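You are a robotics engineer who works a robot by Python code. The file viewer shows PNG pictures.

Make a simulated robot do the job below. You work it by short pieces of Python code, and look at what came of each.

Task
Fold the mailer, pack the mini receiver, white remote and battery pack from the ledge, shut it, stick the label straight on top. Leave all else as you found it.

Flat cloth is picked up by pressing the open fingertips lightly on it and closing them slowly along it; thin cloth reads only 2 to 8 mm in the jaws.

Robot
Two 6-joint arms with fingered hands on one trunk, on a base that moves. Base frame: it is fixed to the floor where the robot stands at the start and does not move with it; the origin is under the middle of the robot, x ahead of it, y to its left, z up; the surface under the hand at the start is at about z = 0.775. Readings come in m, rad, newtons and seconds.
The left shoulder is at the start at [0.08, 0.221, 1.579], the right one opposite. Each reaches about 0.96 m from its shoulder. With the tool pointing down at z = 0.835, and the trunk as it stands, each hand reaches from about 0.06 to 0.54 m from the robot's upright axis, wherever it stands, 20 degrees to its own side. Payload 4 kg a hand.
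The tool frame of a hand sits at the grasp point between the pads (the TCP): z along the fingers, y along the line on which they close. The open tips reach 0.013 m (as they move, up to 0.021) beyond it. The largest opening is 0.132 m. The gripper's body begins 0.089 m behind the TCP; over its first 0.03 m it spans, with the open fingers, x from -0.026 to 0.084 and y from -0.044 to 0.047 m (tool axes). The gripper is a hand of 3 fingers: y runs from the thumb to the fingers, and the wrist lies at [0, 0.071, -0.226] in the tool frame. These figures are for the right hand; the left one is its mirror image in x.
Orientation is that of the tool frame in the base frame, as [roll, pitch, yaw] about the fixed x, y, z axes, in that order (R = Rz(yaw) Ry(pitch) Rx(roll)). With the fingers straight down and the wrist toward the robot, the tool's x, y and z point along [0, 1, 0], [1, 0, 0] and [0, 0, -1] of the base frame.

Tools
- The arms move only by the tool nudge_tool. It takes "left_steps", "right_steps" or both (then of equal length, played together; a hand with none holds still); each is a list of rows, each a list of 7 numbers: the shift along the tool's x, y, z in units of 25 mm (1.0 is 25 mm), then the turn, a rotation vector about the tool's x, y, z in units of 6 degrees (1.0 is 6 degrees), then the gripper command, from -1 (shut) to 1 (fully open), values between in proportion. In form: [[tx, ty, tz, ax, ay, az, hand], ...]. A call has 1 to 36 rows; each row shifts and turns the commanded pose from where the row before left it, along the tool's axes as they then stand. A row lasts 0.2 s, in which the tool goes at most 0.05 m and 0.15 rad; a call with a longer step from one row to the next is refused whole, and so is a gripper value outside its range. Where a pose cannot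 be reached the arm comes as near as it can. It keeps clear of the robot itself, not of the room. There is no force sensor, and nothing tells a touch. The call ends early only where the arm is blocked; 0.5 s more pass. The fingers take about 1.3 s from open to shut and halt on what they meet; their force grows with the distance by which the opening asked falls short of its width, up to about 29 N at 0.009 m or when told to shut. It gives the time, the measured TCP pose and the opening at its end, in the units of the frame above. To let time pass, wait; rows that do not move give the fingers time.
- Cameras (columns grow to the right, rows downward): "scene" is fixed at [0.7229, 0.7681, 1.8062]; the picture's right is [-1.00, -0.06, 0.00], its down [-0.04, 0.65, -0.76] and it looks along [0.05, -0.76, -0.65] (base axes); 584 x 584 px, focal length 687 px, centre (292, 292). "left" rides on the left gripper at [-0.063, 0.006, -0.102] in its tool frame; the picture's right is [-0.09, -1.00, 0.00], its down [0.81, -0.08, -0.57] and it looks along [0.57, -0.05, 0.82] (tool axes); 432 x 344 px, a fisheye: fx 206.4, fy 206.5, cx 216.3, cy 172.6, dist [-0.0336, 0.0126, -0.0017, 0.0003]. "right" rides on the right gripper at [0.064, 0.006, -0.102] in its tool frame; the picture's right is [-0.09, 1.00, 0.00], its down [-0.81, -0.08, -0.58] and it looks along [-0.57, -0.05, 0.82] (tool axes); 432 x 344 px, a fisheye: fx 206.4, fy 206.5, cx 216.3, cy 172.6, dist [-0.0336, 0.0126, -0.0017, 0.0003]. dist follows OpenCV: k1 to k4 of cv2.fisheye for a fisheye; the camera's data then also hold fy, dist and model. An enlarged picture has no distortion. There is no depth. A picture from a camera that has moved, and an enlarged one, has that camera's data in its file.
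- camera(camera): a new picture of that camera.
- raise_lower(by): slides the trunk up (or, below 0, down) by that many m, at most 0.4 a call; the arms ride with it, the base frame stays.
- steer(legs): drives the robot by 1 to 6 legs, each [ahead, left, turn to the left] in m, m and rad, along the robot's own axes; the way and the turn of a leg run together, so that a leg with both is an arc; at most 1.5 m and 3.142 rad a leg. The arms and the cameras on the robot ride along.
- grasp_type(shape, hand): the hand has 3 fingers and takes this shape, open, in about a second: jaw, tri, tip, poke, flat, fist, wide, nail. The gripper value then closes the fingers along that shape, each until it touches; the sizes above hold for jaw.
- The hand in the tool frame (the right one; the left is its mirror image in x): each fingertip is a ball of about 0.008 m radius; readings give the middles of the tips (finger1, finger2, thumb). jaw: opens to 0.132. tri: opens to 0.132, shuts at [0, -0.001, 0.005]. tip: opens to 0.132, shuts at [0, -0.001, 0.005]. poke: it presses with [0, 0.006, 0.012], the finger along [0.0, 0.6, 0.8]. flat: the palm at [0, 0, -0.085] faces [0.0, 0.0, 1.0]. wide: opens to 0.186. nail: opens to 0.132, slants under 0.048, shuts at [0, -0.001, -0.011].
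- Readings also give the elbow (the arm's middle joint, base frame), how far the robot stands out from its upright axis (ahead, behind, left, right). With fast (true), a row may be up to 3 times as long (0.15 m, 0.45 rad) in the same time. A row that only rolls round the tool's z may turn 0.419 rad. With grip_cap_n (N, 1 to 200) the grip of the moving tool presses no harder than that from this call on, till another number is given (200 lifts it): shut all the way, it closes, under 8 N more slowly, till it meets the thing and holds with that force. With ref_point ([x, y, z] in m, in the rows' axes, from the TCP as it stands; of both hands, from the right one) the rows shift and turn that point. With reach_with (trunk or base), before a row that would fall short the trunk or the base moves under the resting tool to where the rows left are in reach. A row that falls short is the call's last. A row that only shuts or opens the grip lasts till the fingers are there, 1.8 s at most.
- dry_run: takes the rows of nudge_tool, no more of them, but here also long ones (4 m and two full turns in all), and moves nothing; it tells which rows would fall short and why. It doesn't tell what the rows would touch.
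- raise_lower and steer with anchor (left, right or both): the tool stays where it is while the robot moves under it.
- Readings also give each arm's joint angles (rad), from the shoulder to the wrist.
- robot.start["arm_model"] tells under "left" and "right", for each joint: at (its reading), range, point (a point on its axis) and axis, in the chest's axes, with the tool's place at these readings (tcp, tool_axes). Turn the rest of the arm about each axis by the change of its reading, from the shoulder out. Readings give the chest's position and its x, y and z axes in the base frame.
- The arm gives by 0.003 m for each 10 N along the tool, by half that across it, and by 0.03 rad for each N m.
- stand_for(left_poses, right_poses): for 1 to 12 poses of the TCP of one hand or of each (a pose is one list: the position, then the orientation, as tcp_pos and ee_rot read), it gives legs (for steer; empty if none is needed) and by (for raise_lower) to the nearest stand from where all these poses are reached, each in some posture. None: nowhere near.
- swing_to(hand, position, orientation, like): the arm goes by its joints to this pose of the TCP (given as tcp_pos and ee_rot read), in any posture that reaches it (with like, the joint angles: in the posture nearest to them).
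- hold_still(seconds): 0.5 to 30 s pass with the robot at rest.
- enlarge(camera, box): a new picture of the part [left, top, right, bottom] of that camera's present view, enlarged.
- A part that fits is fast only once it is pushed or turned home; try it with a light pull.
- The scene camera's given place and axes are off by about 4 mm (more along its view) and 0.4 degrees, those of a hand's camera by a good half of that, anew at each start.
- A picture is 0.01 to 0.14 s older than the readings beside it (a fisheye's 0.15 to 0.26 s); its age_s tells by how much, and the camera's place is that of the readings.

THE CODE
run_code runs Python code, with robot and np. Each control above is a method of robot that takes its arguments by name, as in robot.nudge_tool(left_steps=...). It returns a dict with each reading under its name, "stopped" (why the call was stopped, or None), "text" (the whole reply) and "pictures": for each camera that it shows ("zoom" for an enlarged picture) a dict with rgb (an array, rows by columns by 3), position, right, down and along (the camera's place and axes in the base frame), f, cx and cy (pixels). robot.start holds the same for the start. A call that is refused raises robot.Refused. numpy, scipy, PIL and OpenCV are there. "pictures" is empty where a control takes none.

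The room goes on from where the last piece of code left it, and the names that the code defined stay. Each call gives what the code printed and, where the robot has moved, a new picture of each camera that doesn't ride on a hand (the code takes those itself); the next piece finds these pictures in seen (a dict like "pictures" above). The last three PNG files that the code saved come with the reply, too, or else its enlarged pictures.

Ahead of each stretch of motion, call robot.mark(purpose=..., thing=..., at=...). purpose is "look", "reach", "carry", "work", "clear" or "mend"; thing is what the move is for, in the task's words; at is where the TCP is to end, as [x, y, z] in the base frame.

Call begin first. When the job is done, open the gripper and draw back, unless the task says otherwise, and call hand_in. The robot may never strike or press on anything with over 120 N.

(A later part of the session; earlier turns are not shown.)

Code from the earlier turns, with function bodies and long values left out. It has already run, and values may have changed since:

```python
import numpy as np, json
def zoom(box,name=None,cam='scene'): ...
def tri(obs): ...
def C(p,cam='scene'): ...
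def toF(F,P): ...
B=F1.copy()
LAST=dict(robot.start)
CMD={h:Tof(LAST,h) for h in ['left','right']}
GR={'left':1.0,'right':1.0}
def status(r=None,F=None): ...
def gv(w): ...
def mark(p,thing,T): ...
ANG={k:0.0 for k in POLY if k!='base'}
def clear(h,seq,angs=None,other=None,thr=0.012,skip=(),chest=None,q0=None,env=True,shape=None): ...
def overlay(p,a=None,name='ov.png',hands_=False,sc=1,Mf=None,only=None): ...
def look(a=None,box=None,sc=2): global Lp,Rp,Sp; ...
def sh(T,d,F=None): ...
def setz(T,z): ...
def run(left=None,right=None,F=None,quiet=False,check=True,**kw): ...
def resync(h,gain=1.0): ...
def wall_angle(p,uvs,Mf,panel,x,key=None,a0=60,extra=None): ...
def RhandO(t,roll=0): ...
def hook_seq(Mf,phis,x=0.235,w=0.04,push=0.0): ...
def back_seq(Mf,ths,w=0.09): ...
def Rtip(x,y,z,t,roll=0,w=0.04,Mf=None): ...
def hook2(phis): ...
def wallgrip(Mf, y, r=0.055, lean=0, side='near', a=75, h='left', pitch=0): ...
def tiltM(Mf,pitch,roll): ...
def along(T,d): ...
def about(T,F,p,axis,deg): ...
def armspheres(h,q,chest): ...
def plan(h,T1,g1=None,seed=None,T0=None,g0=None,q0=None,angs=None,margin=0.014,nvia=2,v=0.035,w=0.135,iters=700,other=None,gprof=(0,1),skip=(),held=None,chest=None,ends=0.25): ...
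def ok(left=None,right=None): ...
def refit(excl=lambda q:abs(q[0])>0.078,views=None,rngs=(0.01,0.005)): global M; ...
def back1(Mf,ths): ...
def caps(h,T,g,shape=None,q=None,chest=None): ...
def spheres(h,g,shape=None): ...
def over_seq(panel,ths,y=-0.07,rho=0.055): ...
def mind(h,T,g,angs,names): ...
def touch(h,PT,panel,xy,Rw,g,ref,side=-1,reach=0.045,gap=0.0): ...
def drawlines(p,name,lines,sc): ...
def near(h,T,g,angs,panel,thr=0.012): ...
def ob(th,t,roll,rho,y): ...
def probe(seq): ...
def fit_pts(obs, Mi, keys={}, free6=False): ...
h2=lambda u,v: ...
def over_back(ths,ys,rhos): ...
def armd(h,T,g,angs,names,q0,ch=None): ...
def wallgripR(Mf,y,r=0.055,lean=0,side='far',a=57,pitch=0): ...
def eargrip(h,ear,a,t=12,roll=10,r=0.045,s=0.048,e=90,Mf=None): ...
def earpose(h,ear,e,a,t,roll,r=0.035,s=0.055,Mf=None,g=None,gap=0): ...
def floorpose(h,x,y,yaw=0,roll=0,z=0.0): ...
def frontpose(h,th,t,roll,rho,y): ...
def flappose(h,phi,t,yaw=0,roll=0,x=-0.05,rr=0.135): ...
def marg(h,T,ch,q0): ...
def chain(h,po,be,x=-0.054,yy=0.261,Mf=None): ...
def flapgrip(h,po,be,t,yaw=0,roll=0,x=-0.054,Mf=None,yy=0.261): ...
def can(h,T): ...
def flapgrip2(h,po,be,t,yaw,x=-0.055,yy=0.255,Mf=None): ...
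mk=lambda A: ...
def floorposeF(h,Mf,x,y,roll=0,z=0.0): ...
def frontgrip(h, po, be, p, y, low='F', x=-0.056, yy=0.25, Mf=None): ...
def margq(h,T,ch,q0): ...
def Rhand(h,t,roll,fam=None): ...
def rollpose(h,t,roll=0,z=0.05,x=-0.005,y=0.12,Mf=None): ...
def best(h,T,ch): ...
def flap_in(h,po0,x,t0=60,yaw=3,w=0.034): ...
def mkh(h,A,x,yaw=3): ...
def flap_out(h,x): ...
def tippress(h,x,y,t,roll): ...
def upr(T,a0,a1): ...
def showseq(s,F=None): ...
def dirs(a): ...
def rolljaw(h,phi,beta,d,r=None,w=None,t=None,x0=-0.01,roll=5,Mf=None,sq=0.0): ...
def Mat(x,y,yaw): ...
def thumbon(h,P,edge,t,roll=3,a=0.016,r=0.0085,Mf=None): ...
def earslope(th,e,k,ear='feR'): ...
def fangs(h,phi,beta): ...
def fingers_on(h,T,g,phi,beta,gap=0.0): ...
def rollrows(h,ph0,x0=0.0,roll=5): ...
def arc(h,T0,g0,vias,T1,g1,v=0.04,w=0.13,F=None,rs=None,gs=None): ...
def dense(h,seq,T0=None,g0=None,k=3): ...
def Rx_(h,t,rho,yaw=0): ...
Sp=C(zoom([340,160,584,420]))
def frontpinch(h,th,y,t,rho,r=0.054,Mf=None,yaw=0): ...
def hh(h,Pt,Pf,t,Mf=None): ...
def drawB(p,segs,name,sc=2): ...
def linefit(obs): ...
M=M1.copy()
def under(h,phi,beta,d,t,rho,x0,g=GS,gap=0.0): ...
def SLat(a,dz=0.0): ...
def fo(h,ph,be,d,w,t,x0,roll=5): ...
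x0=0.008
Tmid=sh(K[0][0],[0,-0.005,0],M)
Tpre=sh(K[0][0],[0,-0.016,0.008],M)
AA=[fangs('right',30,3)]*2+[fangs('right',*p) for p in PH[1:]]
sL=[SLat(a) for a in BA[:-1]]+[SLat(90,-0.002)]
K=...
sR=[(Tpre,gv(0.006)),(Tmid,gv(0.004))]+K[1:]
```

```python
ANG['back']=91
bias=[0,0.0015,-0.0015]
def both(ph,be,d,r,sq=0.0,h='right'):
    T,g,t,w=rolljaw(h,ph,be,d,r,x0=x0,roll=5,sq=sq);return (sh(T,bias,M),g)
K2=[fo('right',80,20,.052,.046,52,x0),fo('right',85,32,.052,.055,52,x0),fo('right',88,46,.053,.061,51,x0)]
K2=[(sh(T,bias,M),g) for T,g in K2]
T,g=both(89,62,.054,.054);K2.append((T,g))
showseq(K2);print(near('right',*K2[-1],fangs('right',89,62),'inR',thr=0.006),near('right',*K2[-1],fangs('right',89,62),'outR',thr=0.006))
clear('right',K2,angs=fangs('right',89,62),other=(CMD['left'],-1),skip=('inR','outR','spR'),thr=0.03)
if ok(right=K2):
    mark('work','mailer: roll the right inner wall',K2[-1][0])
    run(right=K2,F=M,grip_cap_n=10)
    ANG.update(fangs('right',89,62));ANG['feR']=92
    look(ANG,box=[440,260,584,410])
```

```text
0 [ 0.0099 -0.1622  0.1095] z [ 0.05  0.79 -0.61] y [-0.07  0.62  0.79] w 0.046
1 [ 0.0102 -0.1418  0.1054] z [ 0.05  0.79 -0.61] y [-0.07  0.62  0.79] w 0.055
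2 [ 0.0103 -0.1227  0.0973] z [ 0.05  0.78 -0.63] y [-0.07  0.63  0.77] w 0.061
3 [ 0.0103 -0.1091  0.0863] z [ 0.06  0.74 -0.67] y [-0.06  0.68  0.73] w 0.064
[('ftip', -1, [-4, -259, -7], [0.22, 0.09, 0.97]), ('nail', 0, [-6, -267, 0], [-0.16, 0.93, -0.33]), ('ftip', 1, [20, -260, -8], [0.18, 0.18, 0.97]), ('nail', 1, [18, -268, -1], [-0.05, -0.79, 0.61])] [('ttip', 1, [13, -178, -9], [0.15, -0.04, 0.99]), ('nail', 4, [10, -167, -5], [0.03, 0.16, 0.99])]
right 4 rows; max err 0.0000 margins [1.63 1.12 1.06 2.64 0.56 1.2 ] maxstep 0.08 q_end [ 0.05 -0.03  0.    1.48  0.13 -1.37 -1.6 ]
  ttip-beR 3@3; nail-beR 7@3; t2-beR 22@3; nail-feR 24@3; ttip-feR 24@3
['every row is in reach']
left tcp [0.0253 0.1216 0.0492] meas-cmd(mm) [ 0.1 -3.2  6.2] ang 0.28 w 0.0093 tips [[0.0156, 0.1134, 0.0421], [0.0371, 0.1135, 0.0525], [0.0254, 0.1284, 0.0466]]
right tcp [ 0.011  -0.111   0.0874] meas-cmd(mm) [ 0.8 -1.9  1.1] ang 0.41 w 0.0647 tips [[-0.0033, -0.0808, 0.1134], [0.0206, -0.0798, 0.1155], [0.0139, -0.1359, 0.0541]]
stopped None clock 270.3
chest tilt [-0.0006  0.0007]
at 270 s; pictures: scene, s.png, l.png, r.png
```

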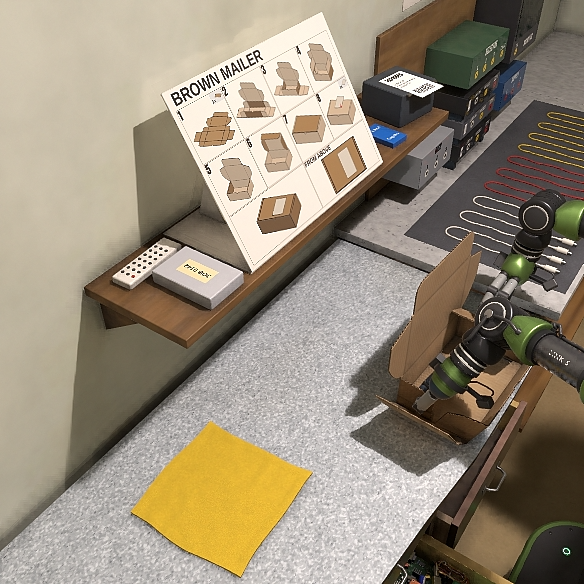

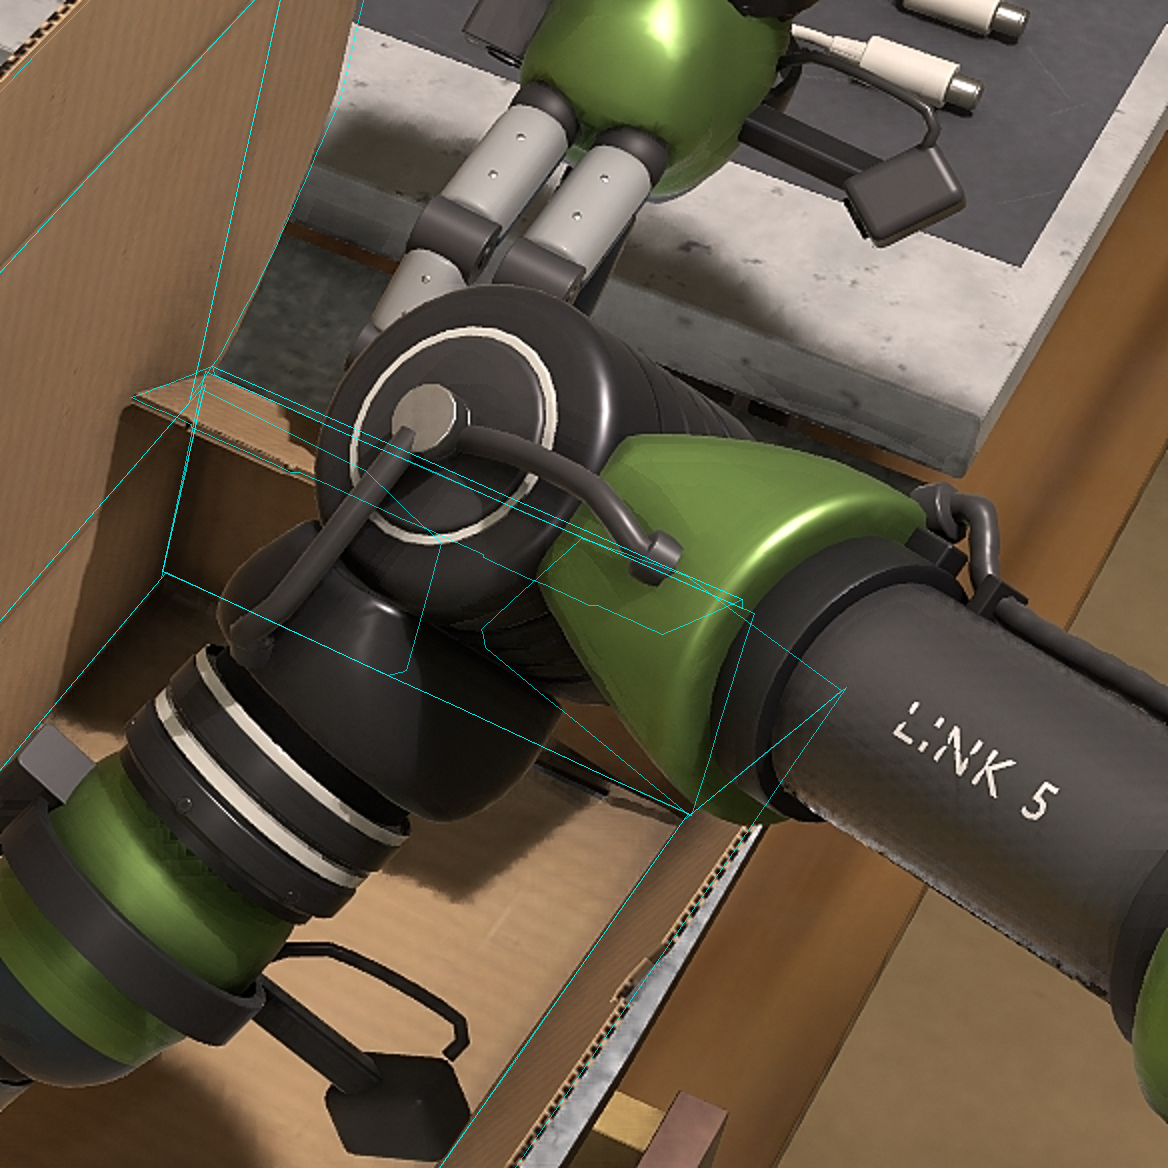

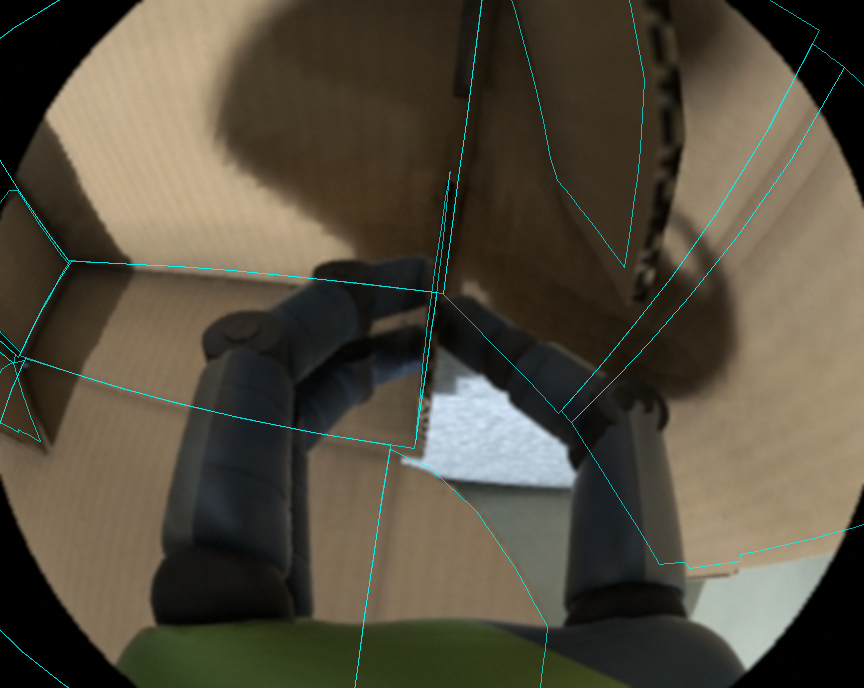

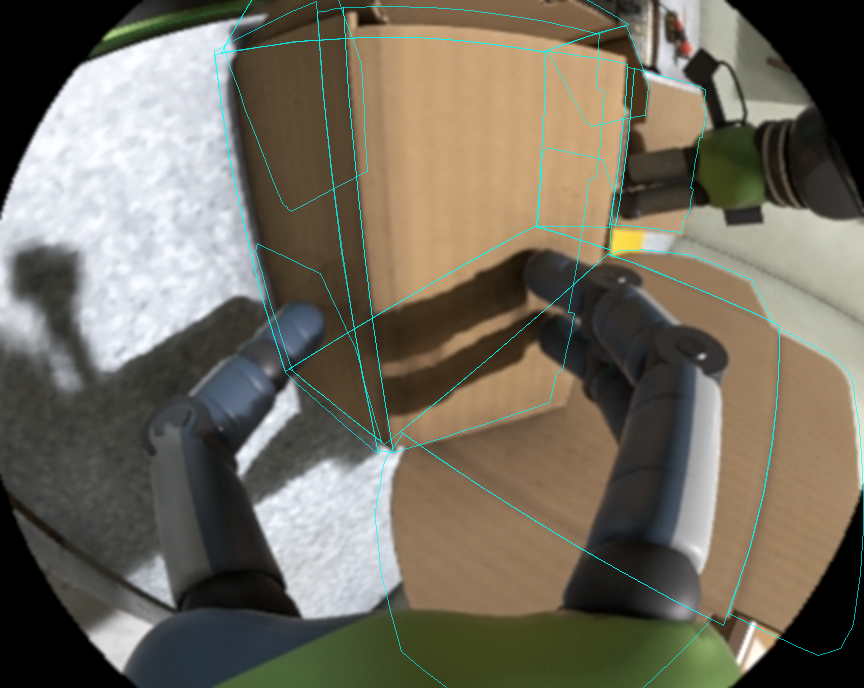

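```python
bias=[0,0.004,-0.0015]
K3=[both(90,71,.053,.054),both(90,80,.052,.054)]
showseq(K3)
run(right=K3,F=M)
print(np.round(LAST['right_fingertips'],4),'w asked',(GR['right']+1)*0.066)
ANG.update(fangs('right',90,80))
look(ANG,box=[440,300,584,450])
```

```text
0 [ 0.0098 -0.1025  0.0824] z [ 0.07  0.65 -0.76] y [-0.06  0.76  0.64] w 0.061
1 [ 0.0095 -0.1006  0.0786] z [ 0.07  0.56 -0.82] y [-0.05  0.83  0.56] w 0.059
left tcp [0.0254 0.1224 0.0469] meas-cmd(mm) [ 0.2 -2.4  3.9] ang 0.28 w 0.0093 tips [[0.0157, 0.1142, 0.0398], [0.0372, 0.1143, 0.0502], [0.0255, 0.1292, 0.0443]]
right tcp [ 0.0107 -0.1047  0.0832] meas-cmd(mm) [ 1.3 -4.1  4.6] ang 0.63 w 0.0601 tips [[-0.003, -0.0712, 0.0984], [0.021, -0.0711, 0.1001], [0.0132, -0.1351, 0.0575]]
stopped None clock 271.3
chest tilt [-0.0003  0.0008]
[[ 0.0121  0.0369  0.0055]
 [-0.0119  0.0366  0.006 ]
 [ 0.0001 -0.0397  0.004 ]] w asked 0.05889687945314523
at 271 s; pictures: scene, s.png, l.png, r.png
```

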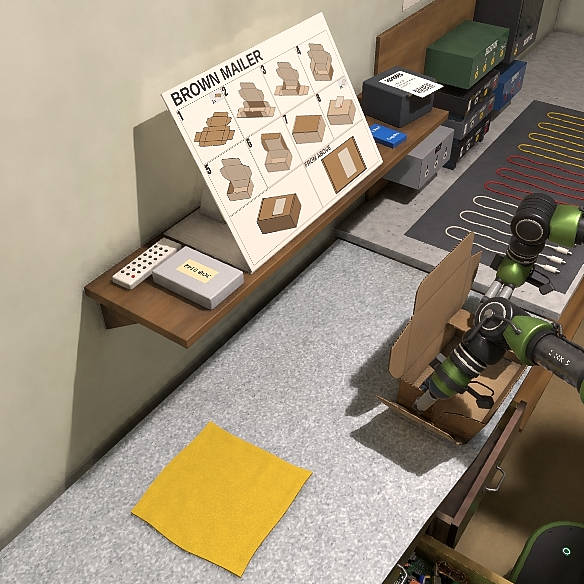

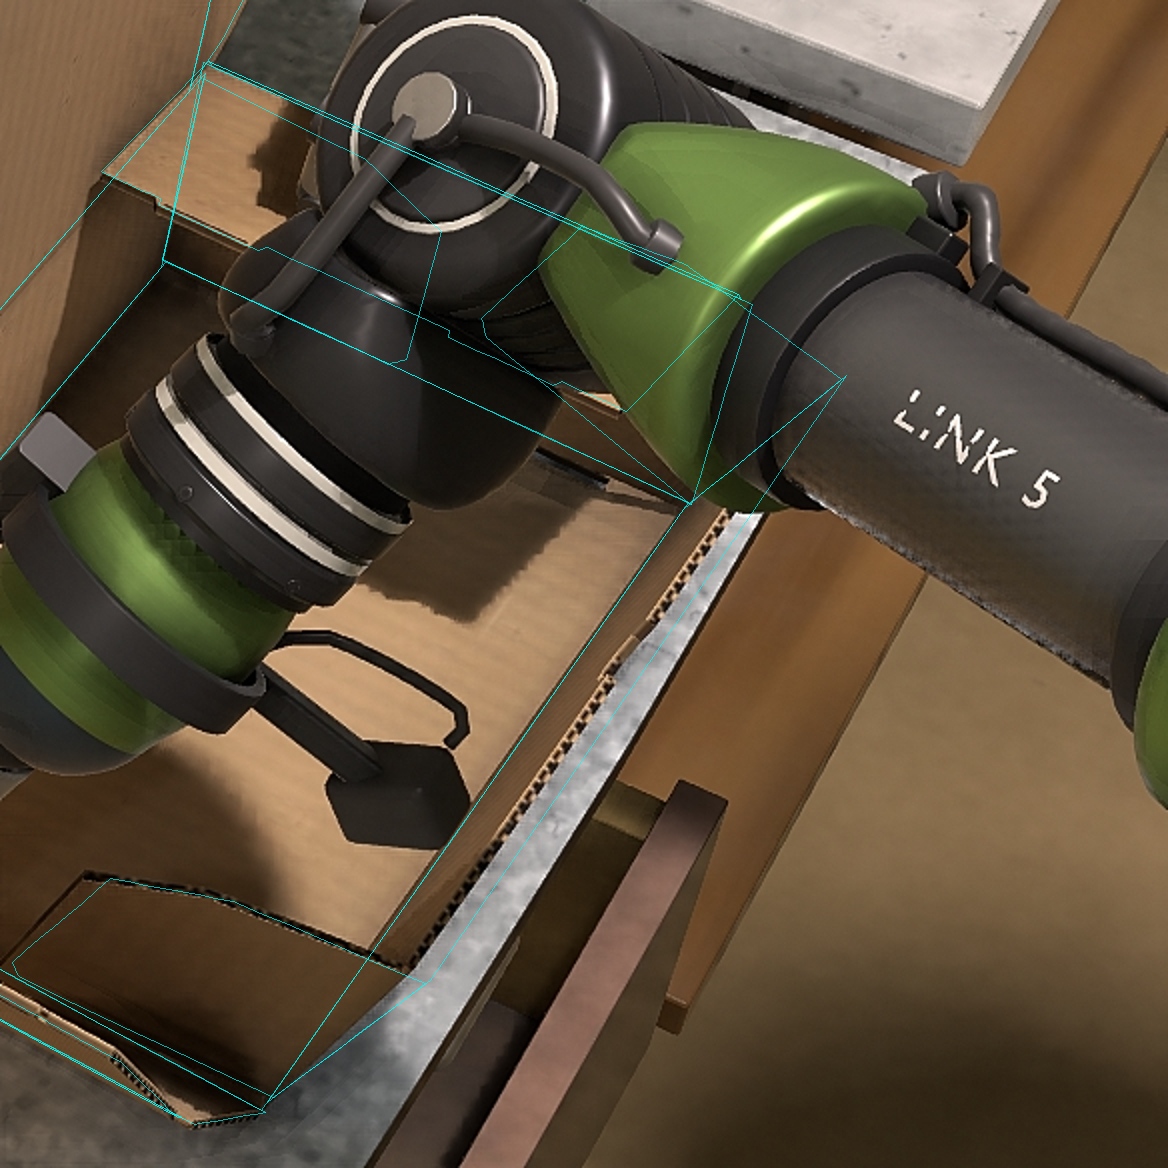

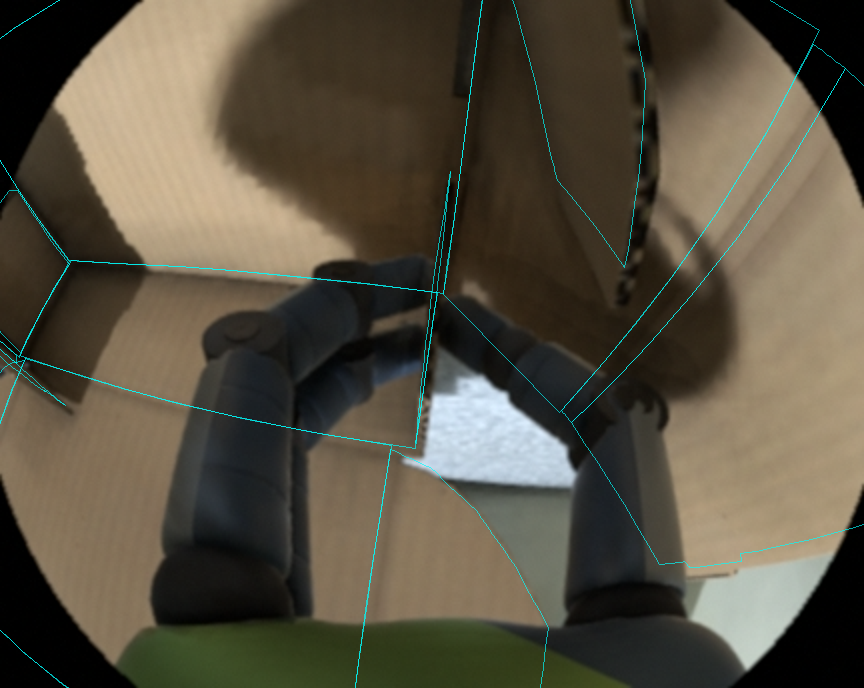

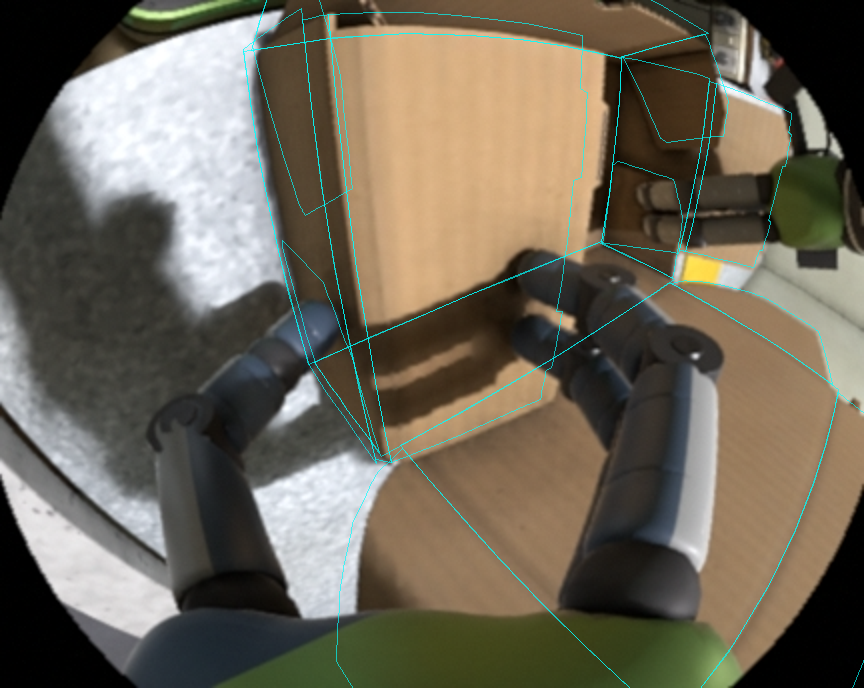

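```python
def now(F=None):
    r=robot.camera(camera='left')
    if 'left_tcp_pos' in r:
        status(r,F=M if F is None else F);return r
    print(r.keys())
r=now()
K4=[both(90,90,.052,.054),both(90,100,.051,.053)]
run(right=K4,F=M,quiet=True)
ANG.update(fangs('right',90,100));ANG['front']=75
look(ANG,box=[440,300,584,450]);r=now()
```

```text
dict_keys(['stopped', 'text', 'taken', 'pictures'])
dict_keys(['stopped', 'text', 'taken', 'pictures'])
at 272 s; pictures: scene, s.png, l.png, r.png
```

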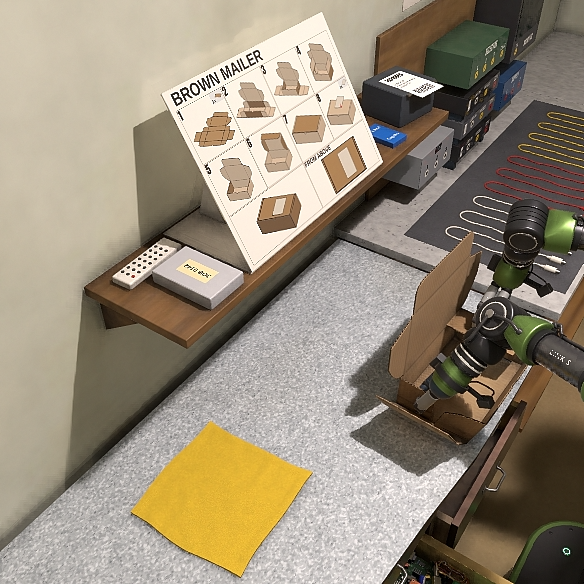

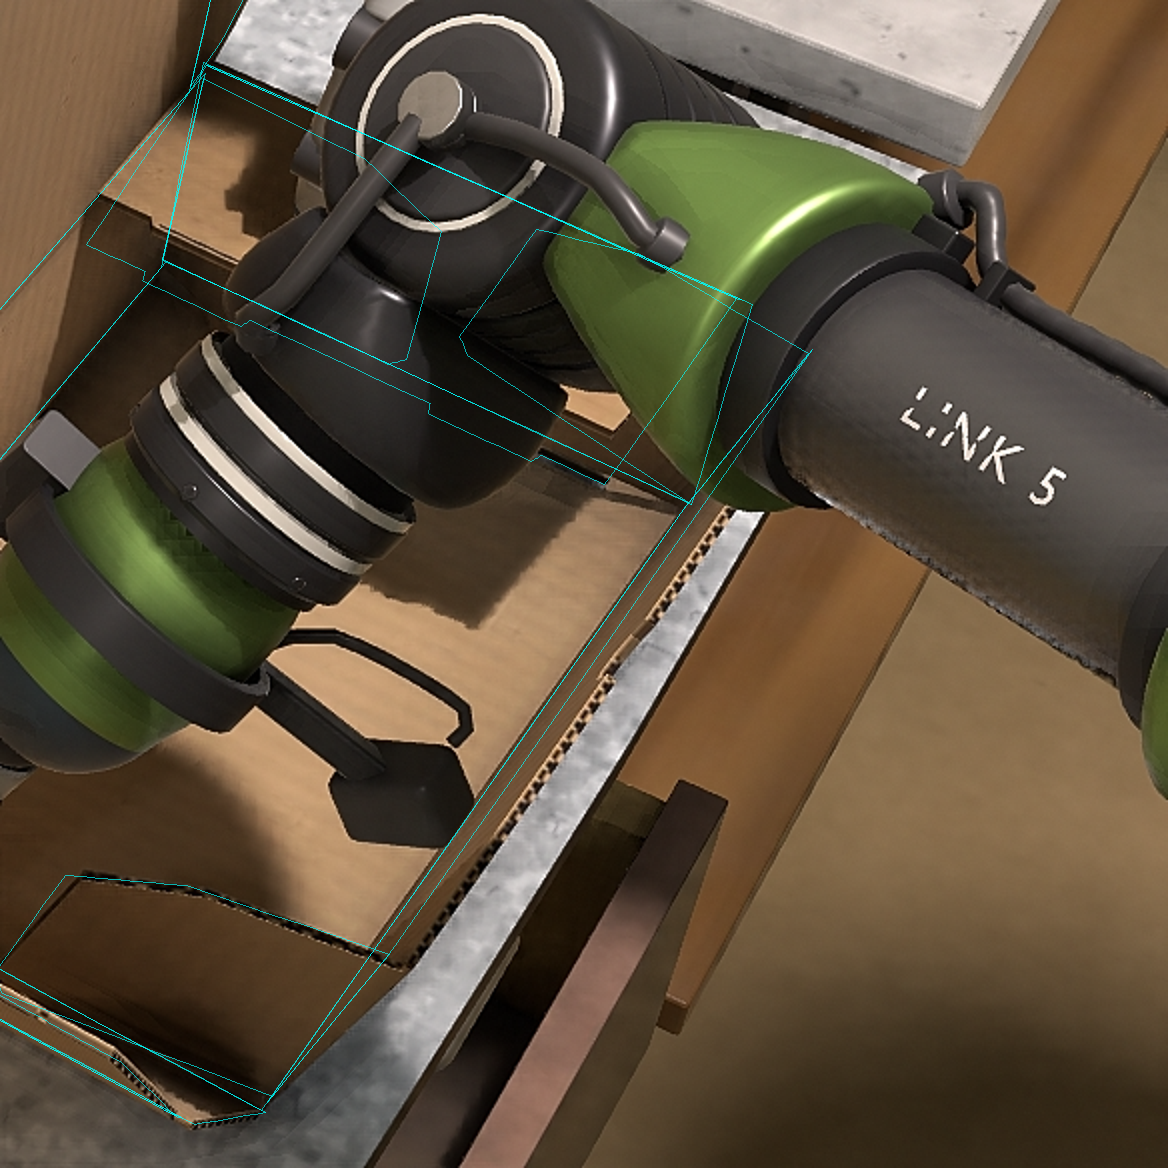

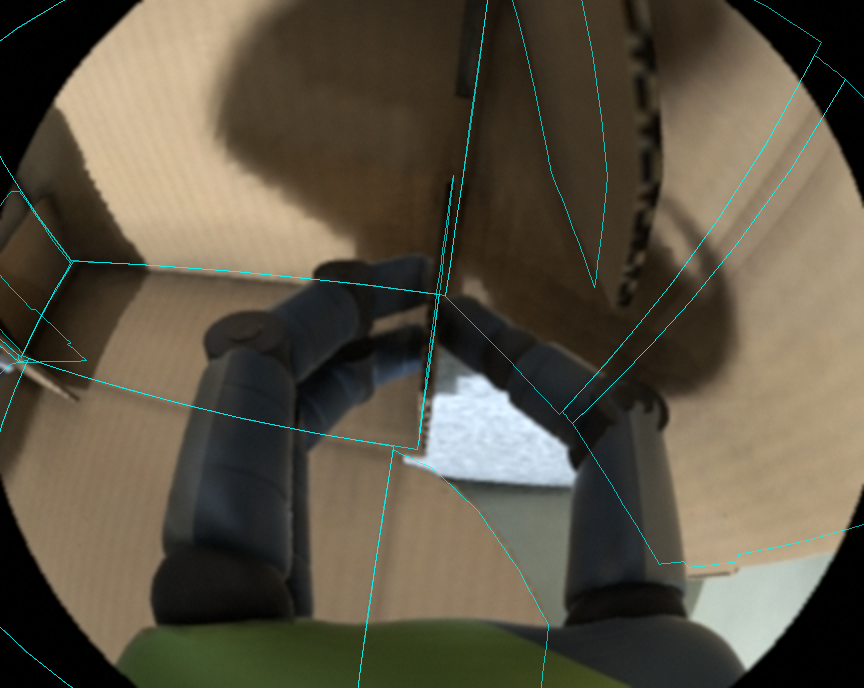

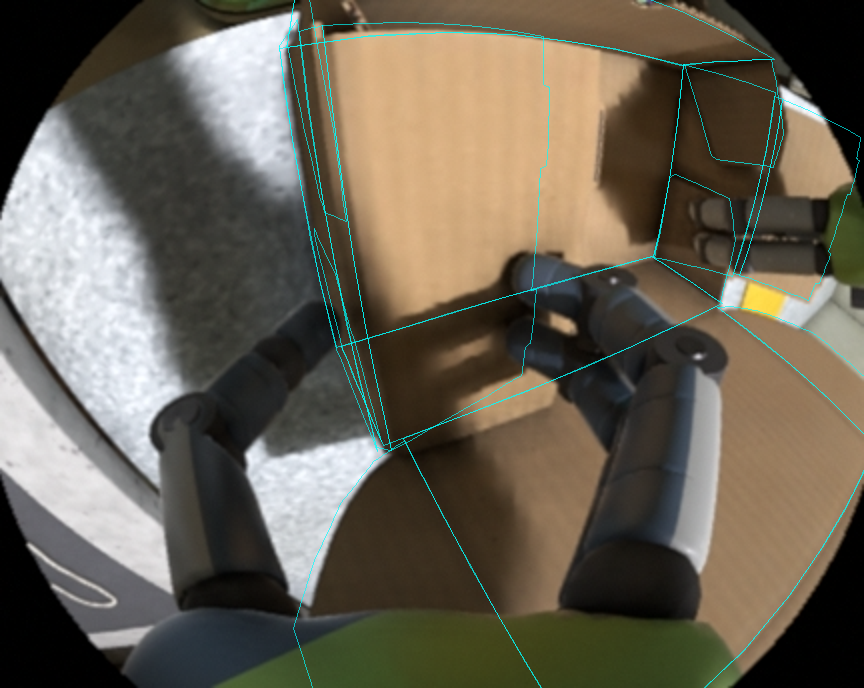

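```python
status(F=M);print(np.round(LAST['right_fingertips'],4))
ANG.update(fangs('right',90,84));ANG['front']=70.5
Zr=C(zoom([110,0,260,90],cam='right'),'right');overlay(Zr,ANG,'z1.png',sc=2)
Zl=C(zoom([0,60,110,240],cam='left'),'left');overlay(Zl,ANG,'z2.png',sc=2)
```

```text
left tcp [0.0257 0.1216 0.0478] meas-cmd(mm) [ 0.4 -3.2  4.8] ang 0.55 w 0.0081 tips [[0.016, 0.1127, 0.0394], [0.0375, 0.1136, 0.0511], [0.0258, 0.1284, 0.0452]]
right tcp [ 0.0089 -0.1008  0.085 ] meas-cmd(mm) [ 0.2 -2.9 15.9] ang 2.11 w 0.0544 tips [[-0.004, -0.068, 0.0944], [0.0198, -0.0689, 0.0954], [0.01, -0.1331, 0.0662]]
stopped None clock 272.4
[[ 0.0119  0.0344  0.003 ]
 [-0.0119  0.033   0.0038]
 [ 0.0007 -0.037   0.0048]]
at 272 s; pictures: z1.png, z2.png
```

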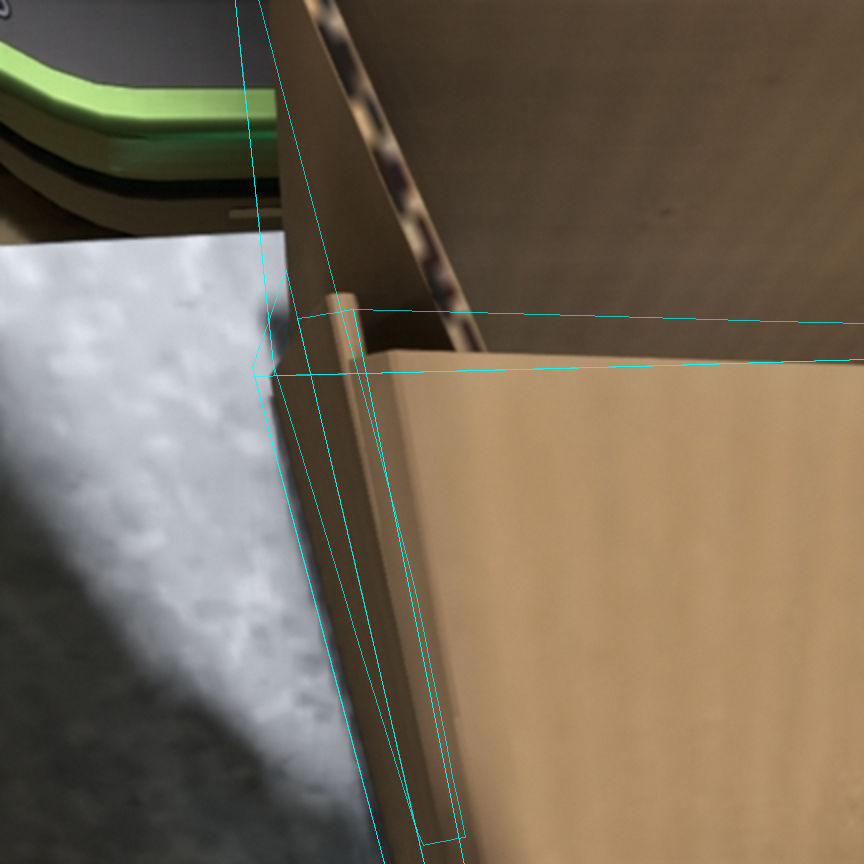

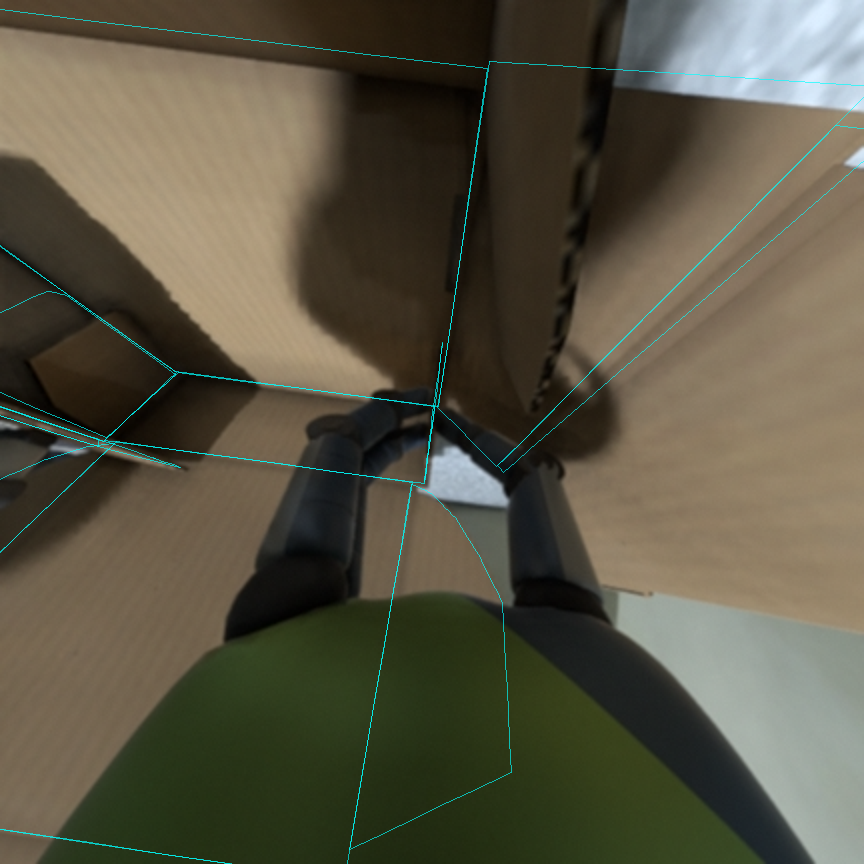

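```python
ANG.update(front=70.5,feL=69,spR=5,inR=79,feR=110)
TgF=eargrip('left','feL',70.5,t=9,roll=20,r=.044,s=.049)
TaF=sh(TgF,[0,0.011,0],M);TuF=along(TaF,-0.04)
print('front ear grip',toF(M,TgF[:3,3]))
s1=[SLat(88,-0.001),SLat(82),SLat(76)];T0=s1[-1][0];T1=sh(along(T0,-0.012),[0,0.003,0],M);T2=sh(along(T0,-0.034),[0,0.006,0],M)
s1+=[(sh(T0,[0,0.002,0.001],M),gv(0.02)),(T1,gv(0.028)),(T2,gv(0.036))]
s2=arc('left',T2,gv(0.036),[tuple((toF(M,T2[:3,3])+toF(M,TuF[:3,3]))/2+[0,0,0.006])],TuF,gv(0.044),v=0.03)
sL=s1+s2;showseq(sL)
aa={'back':75,'beL':80}
clear('left',dense('left',sL)[12:],angs=aa,other=both(90,89,.052,.054),thr=0.015)
sR=[both(90,94,.0515,.0535),both(90,89,.052,.054)]
if ok(left=sL,right=sR):
    mark('reach','mailer: left front ear',TgF)
    run(left=sL,right=sR,F=M)
    ANG.update(aa);look(ANG,box=[400,260,584,460])
```

```text
front ear grip [-0.0463  0.1221  0.0615]
0 [0.0264 0.1248 0.0463] z [ 0.39 -0.08 -0.92] y [-0.02 -1.    0.08] w 0.000
1 [0.0317 0.1249 0.0522] z [ 0.3  -0.08 -0.95] y [-0.01 -1.    0.08] w 0.000
2 [0.0374 0.1249 0.0565] z [ 0.2  -0.08 -0.98] y [-0.01 -1.    0.09] w 0.000
3 [0.0374 0.1269 0.0575] z [ 0.2  -0.08 -0.98] y [-0.01 -1.    0.09] w 0.020
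4 [0.035  0.129  0.0682] z [ 0.2  -0.08 -0.98] y [-0.01 -1.    0.09] w 0.028
5 [0.0307 0.1338 0.0897] z [ 0.2  -0.08 -0.98] y [-0.01 -1.    0.09] w 0.036
6 [0.0086 0.1352 0.096 ] z [ 0.23 -0.1  -0.97] y [-0.02 -0.99  0.1 ] w 0.038
7 [-0.014   0.1366  0.1001] z [ 0.27 -0.12 -0.96] y [-0.03 -0.99  0.12] w 0.040
8 [-0.0369  0.138   0.1005] z [ 0.3  -0.14 -0.94] y [-0.04 -0.99  0.13] w 0.042
9 [-0.0599  0.1394  0.0987] z [ 0.34 -0.16 -0.93] y [-0.05 -0.99  0.15] w 0.044
left 18 rows; max err 0.0000 margins [1.41 0.88 0.78 2.23 0.44 1.86] maxstep 0.04 q_end [-0.46 -0.28  0.    1.79 -0.63 -1.47 -1.01]
  ttip-beL 9@0; t1-inL 12@0; ftip-beL 13@0; nail-outL 13@0; t2-inL 13@0
['every row is in reach']
left tcp [-0.0606  0.1372  0.0985] meas-cmd(mm) [-0.7 -2.2 -0.2] ang 0.18 w 0.0436 tips [[-0.0721, 0.1072, 0.0942], [-0.0491, 0.1069, 0.1024], [-0.058, 0.1672, 0.0896]]
right tcp [ 0.0093 -0.0973  0.0812] meas-cmd(mm) [0.2 1.4 6.6] ang 0.87 w 0.0567 tips [[-0.0044, -0.0614, 0.0928], [0.0198, -0.063, 0.0939], [0.0117, -0.1282, 0.0601]]
stopped None clock 276.0
chest tilt [-0.0004 -0.0006]
at 276 s; pictures: scene, s.png, l.png, r.png
```

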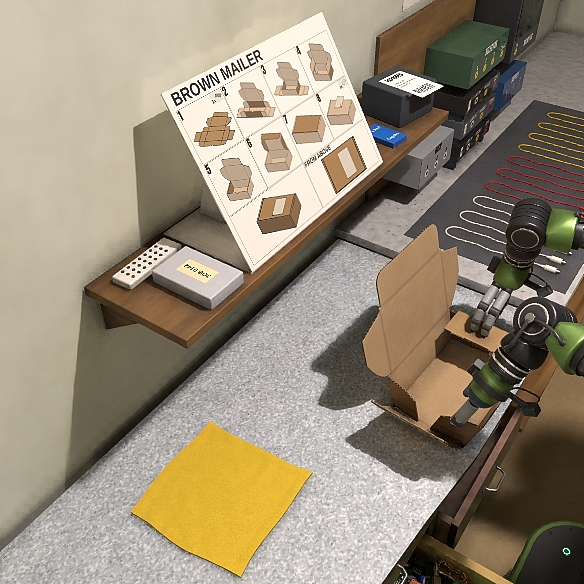

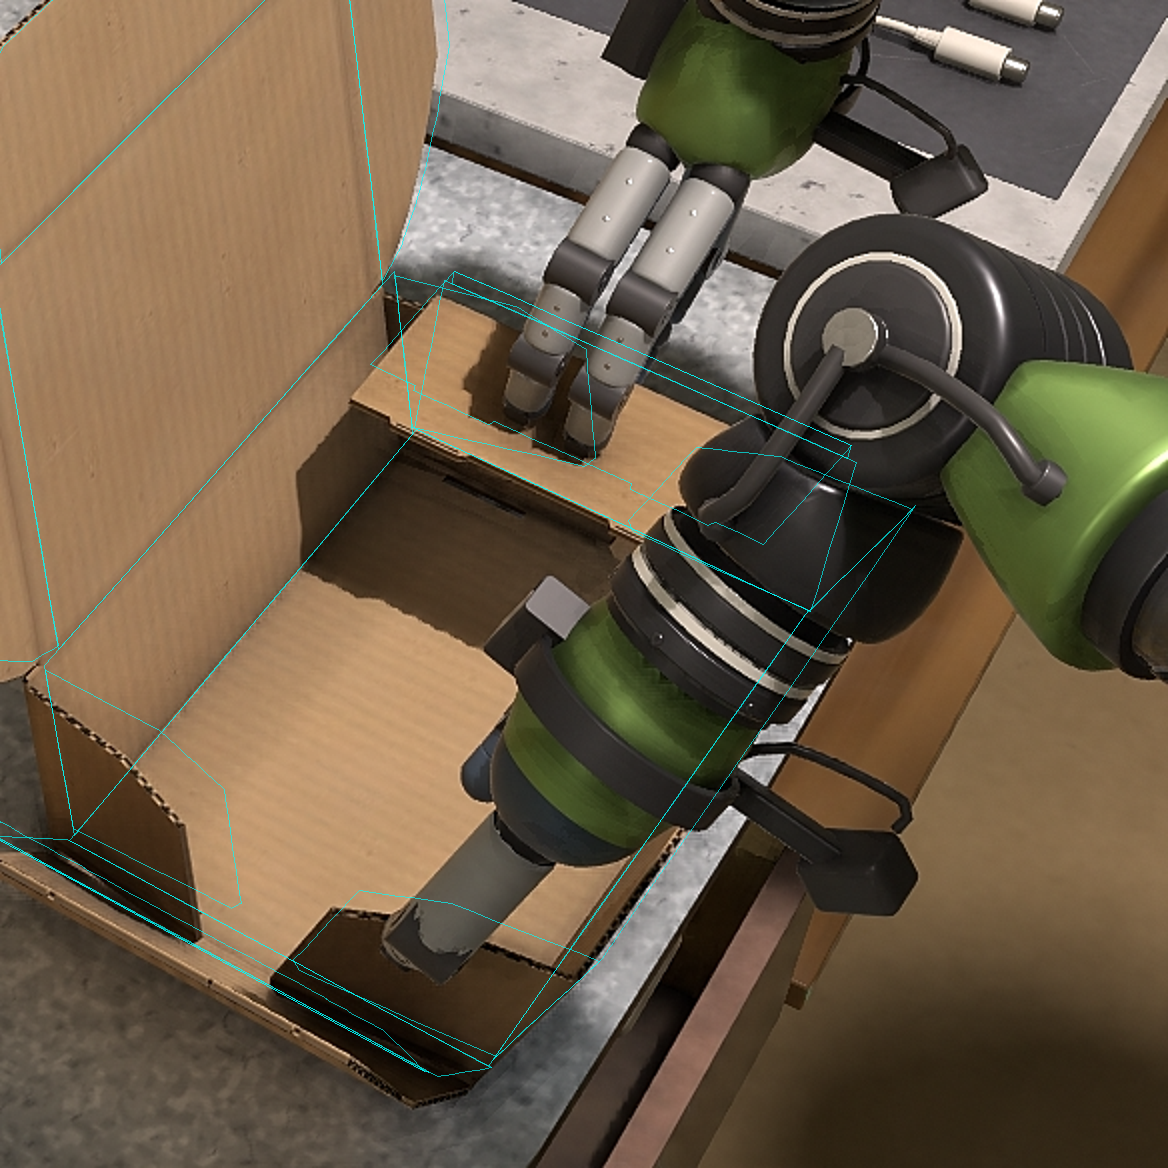

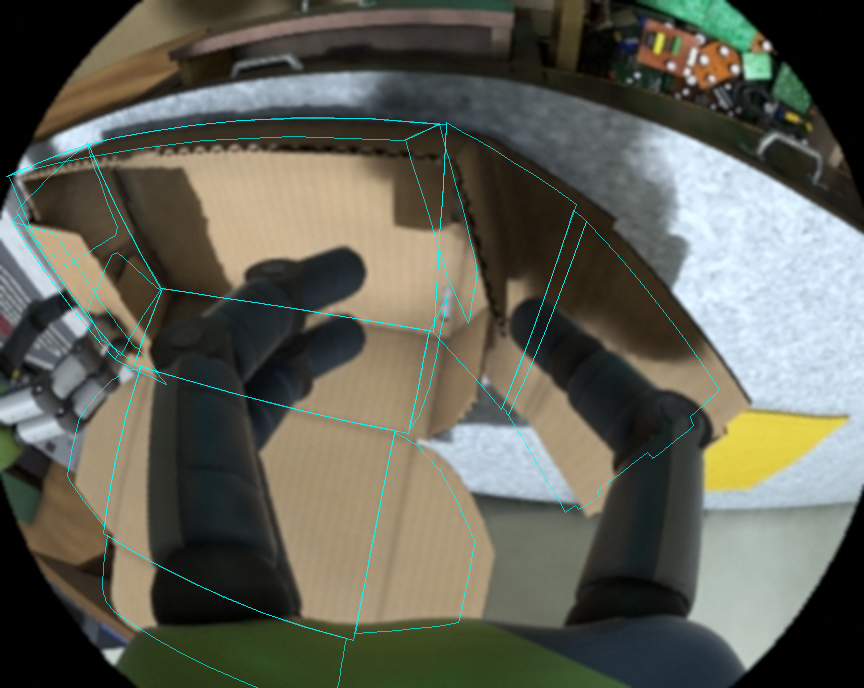

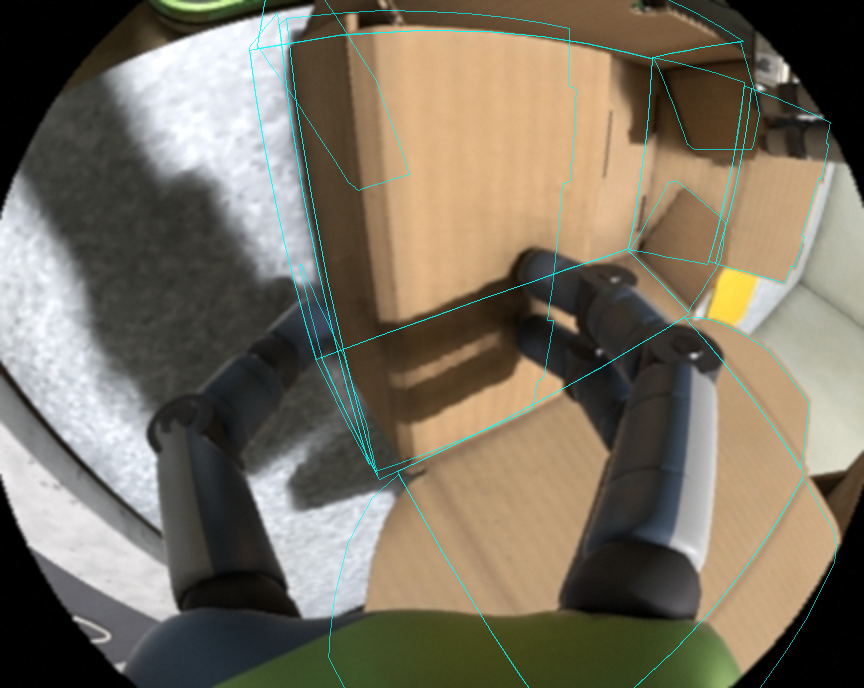

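```python
obs=[(Sp,'back',(0.1495,0.1215,0),h2(28,685)),(Sp,'back',(0.1495,-0.1215,0),h2(386,293)),(Sp,'beL',(0.132,0.1935,0),h2(183,824)),(Sp,'beL',(0.081,0.192,0),h2(200,938)),(Sp,'feL',(-0.132,0.1935,0),h2(333,910)),(Sp,'front',(-0.1495,0.1215,0),h2(577,977)),(Sp,'inR',(0.072,-0.275,-0.0015),h2(350,401)),(Sp,'base',(0.04,-0.117),h2(485,496)),(Sp,'outL',(-0.0775,0.198),h2(466,1094)),
(Lp,'front',(-0.1495,0.1215,0),h2(443,157)),(Lp,'feL',(-0.132,0.1935,0),h2(503,333)),(Lp,'inL',(0.072,0.275),h2(587,517)),(Lp,'inL',(-0.072,0.275),h2(752,405)),(Lp,'back',(0.1495,0.1215,0),h2(428,438)),(Lp,'front',(-0.1495,-0.1215,0),h2(20,180)),(Lp,'base',(0.0765,-0.1215),h2(168,292)),
(Rp,'inR',(-0.072,-0.275,-0.0015),h2(611,55)),(Rp,'outR',(-0.0775,-0.198,-0.0015),h2(347,14)),(Rp,'outR',(-0.0775,-0.1245,-0.0015),h2(293,50)),(Rp,'outR',(0.0775,-0.198,-0.0015),h2(400,472)),(Rp,'inL',(0.072,0.275),h2(787,284))]
M1,a1=fit_pts(obs,M,{'front':70.5,'back':75,'beL':70,'feL':69,'outL':44,'inL':7,'outR':90,'inR':79},True)
for p,n in ((Sp,'s.png'),(Lp,'l.png'),(Rp,'r.png')): overlay(p,a1,n,sc=2,Mf=M1)
status(F=M1)
```

```text
res [[-1.5, -0.4], [-3.3, -2.4], [1.5, 0.5], [0.1, 3.2], [-0.0, 0.6], [0.9, -1.6], [-2.9, -4.6], [-1.8, 0.6], [-23.9, -0.9], [1.2, 0.2], [-0.4, 1.6], [-0.4, -0.4], [-0.7, -0.7], [-0.6, 0.6], [-3.6, -0.2], [1.7, -0.1], [-0.8, -7.3], [-0.2, -3.6], [-7.1, -3.6], [1.4, -9.9], [0.6, -0.8]] (array([-0.0817, -0.1397,  0.001 ]), np.float64(-2.94)) [0.0015 0.0047 0.0071] {'front': np.float64(71.4), 'back': np.float64(76.0), 'beL': np.float64(73.2), 'feL': np.float64(68.2), 'outL': np.float64(43.7), 'inL': np.float64(4.2), 'outR': np.float64(93.3), 'inR': np.float64(78.0)}
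left tcp [-0.062   0.1249  0.096 ] meas-cmd(mm) [-0.7 -2.2 -0.2] ang 0.18 w 0.0436 tips [[-0.0735, 0.0948, 0.0918], [-0.0506, 0.0946, 0.1001], [-0.0594, 0.1549, 0.0869]]
right tcp [ 0.0082 -0.1096  0.0803] meas-cmd(mm) [0.2 1.4 6.6] ang 0.87 w 0.0567 tips [[-0.0056, -0.0737, 0.0917], [0.0187, -0.0752, 0.0929], [0.0109, -0.1406, 0.0593]]
stopped None clock 276.0
at 276 s; pictures: s.png, l.png, r.png
```

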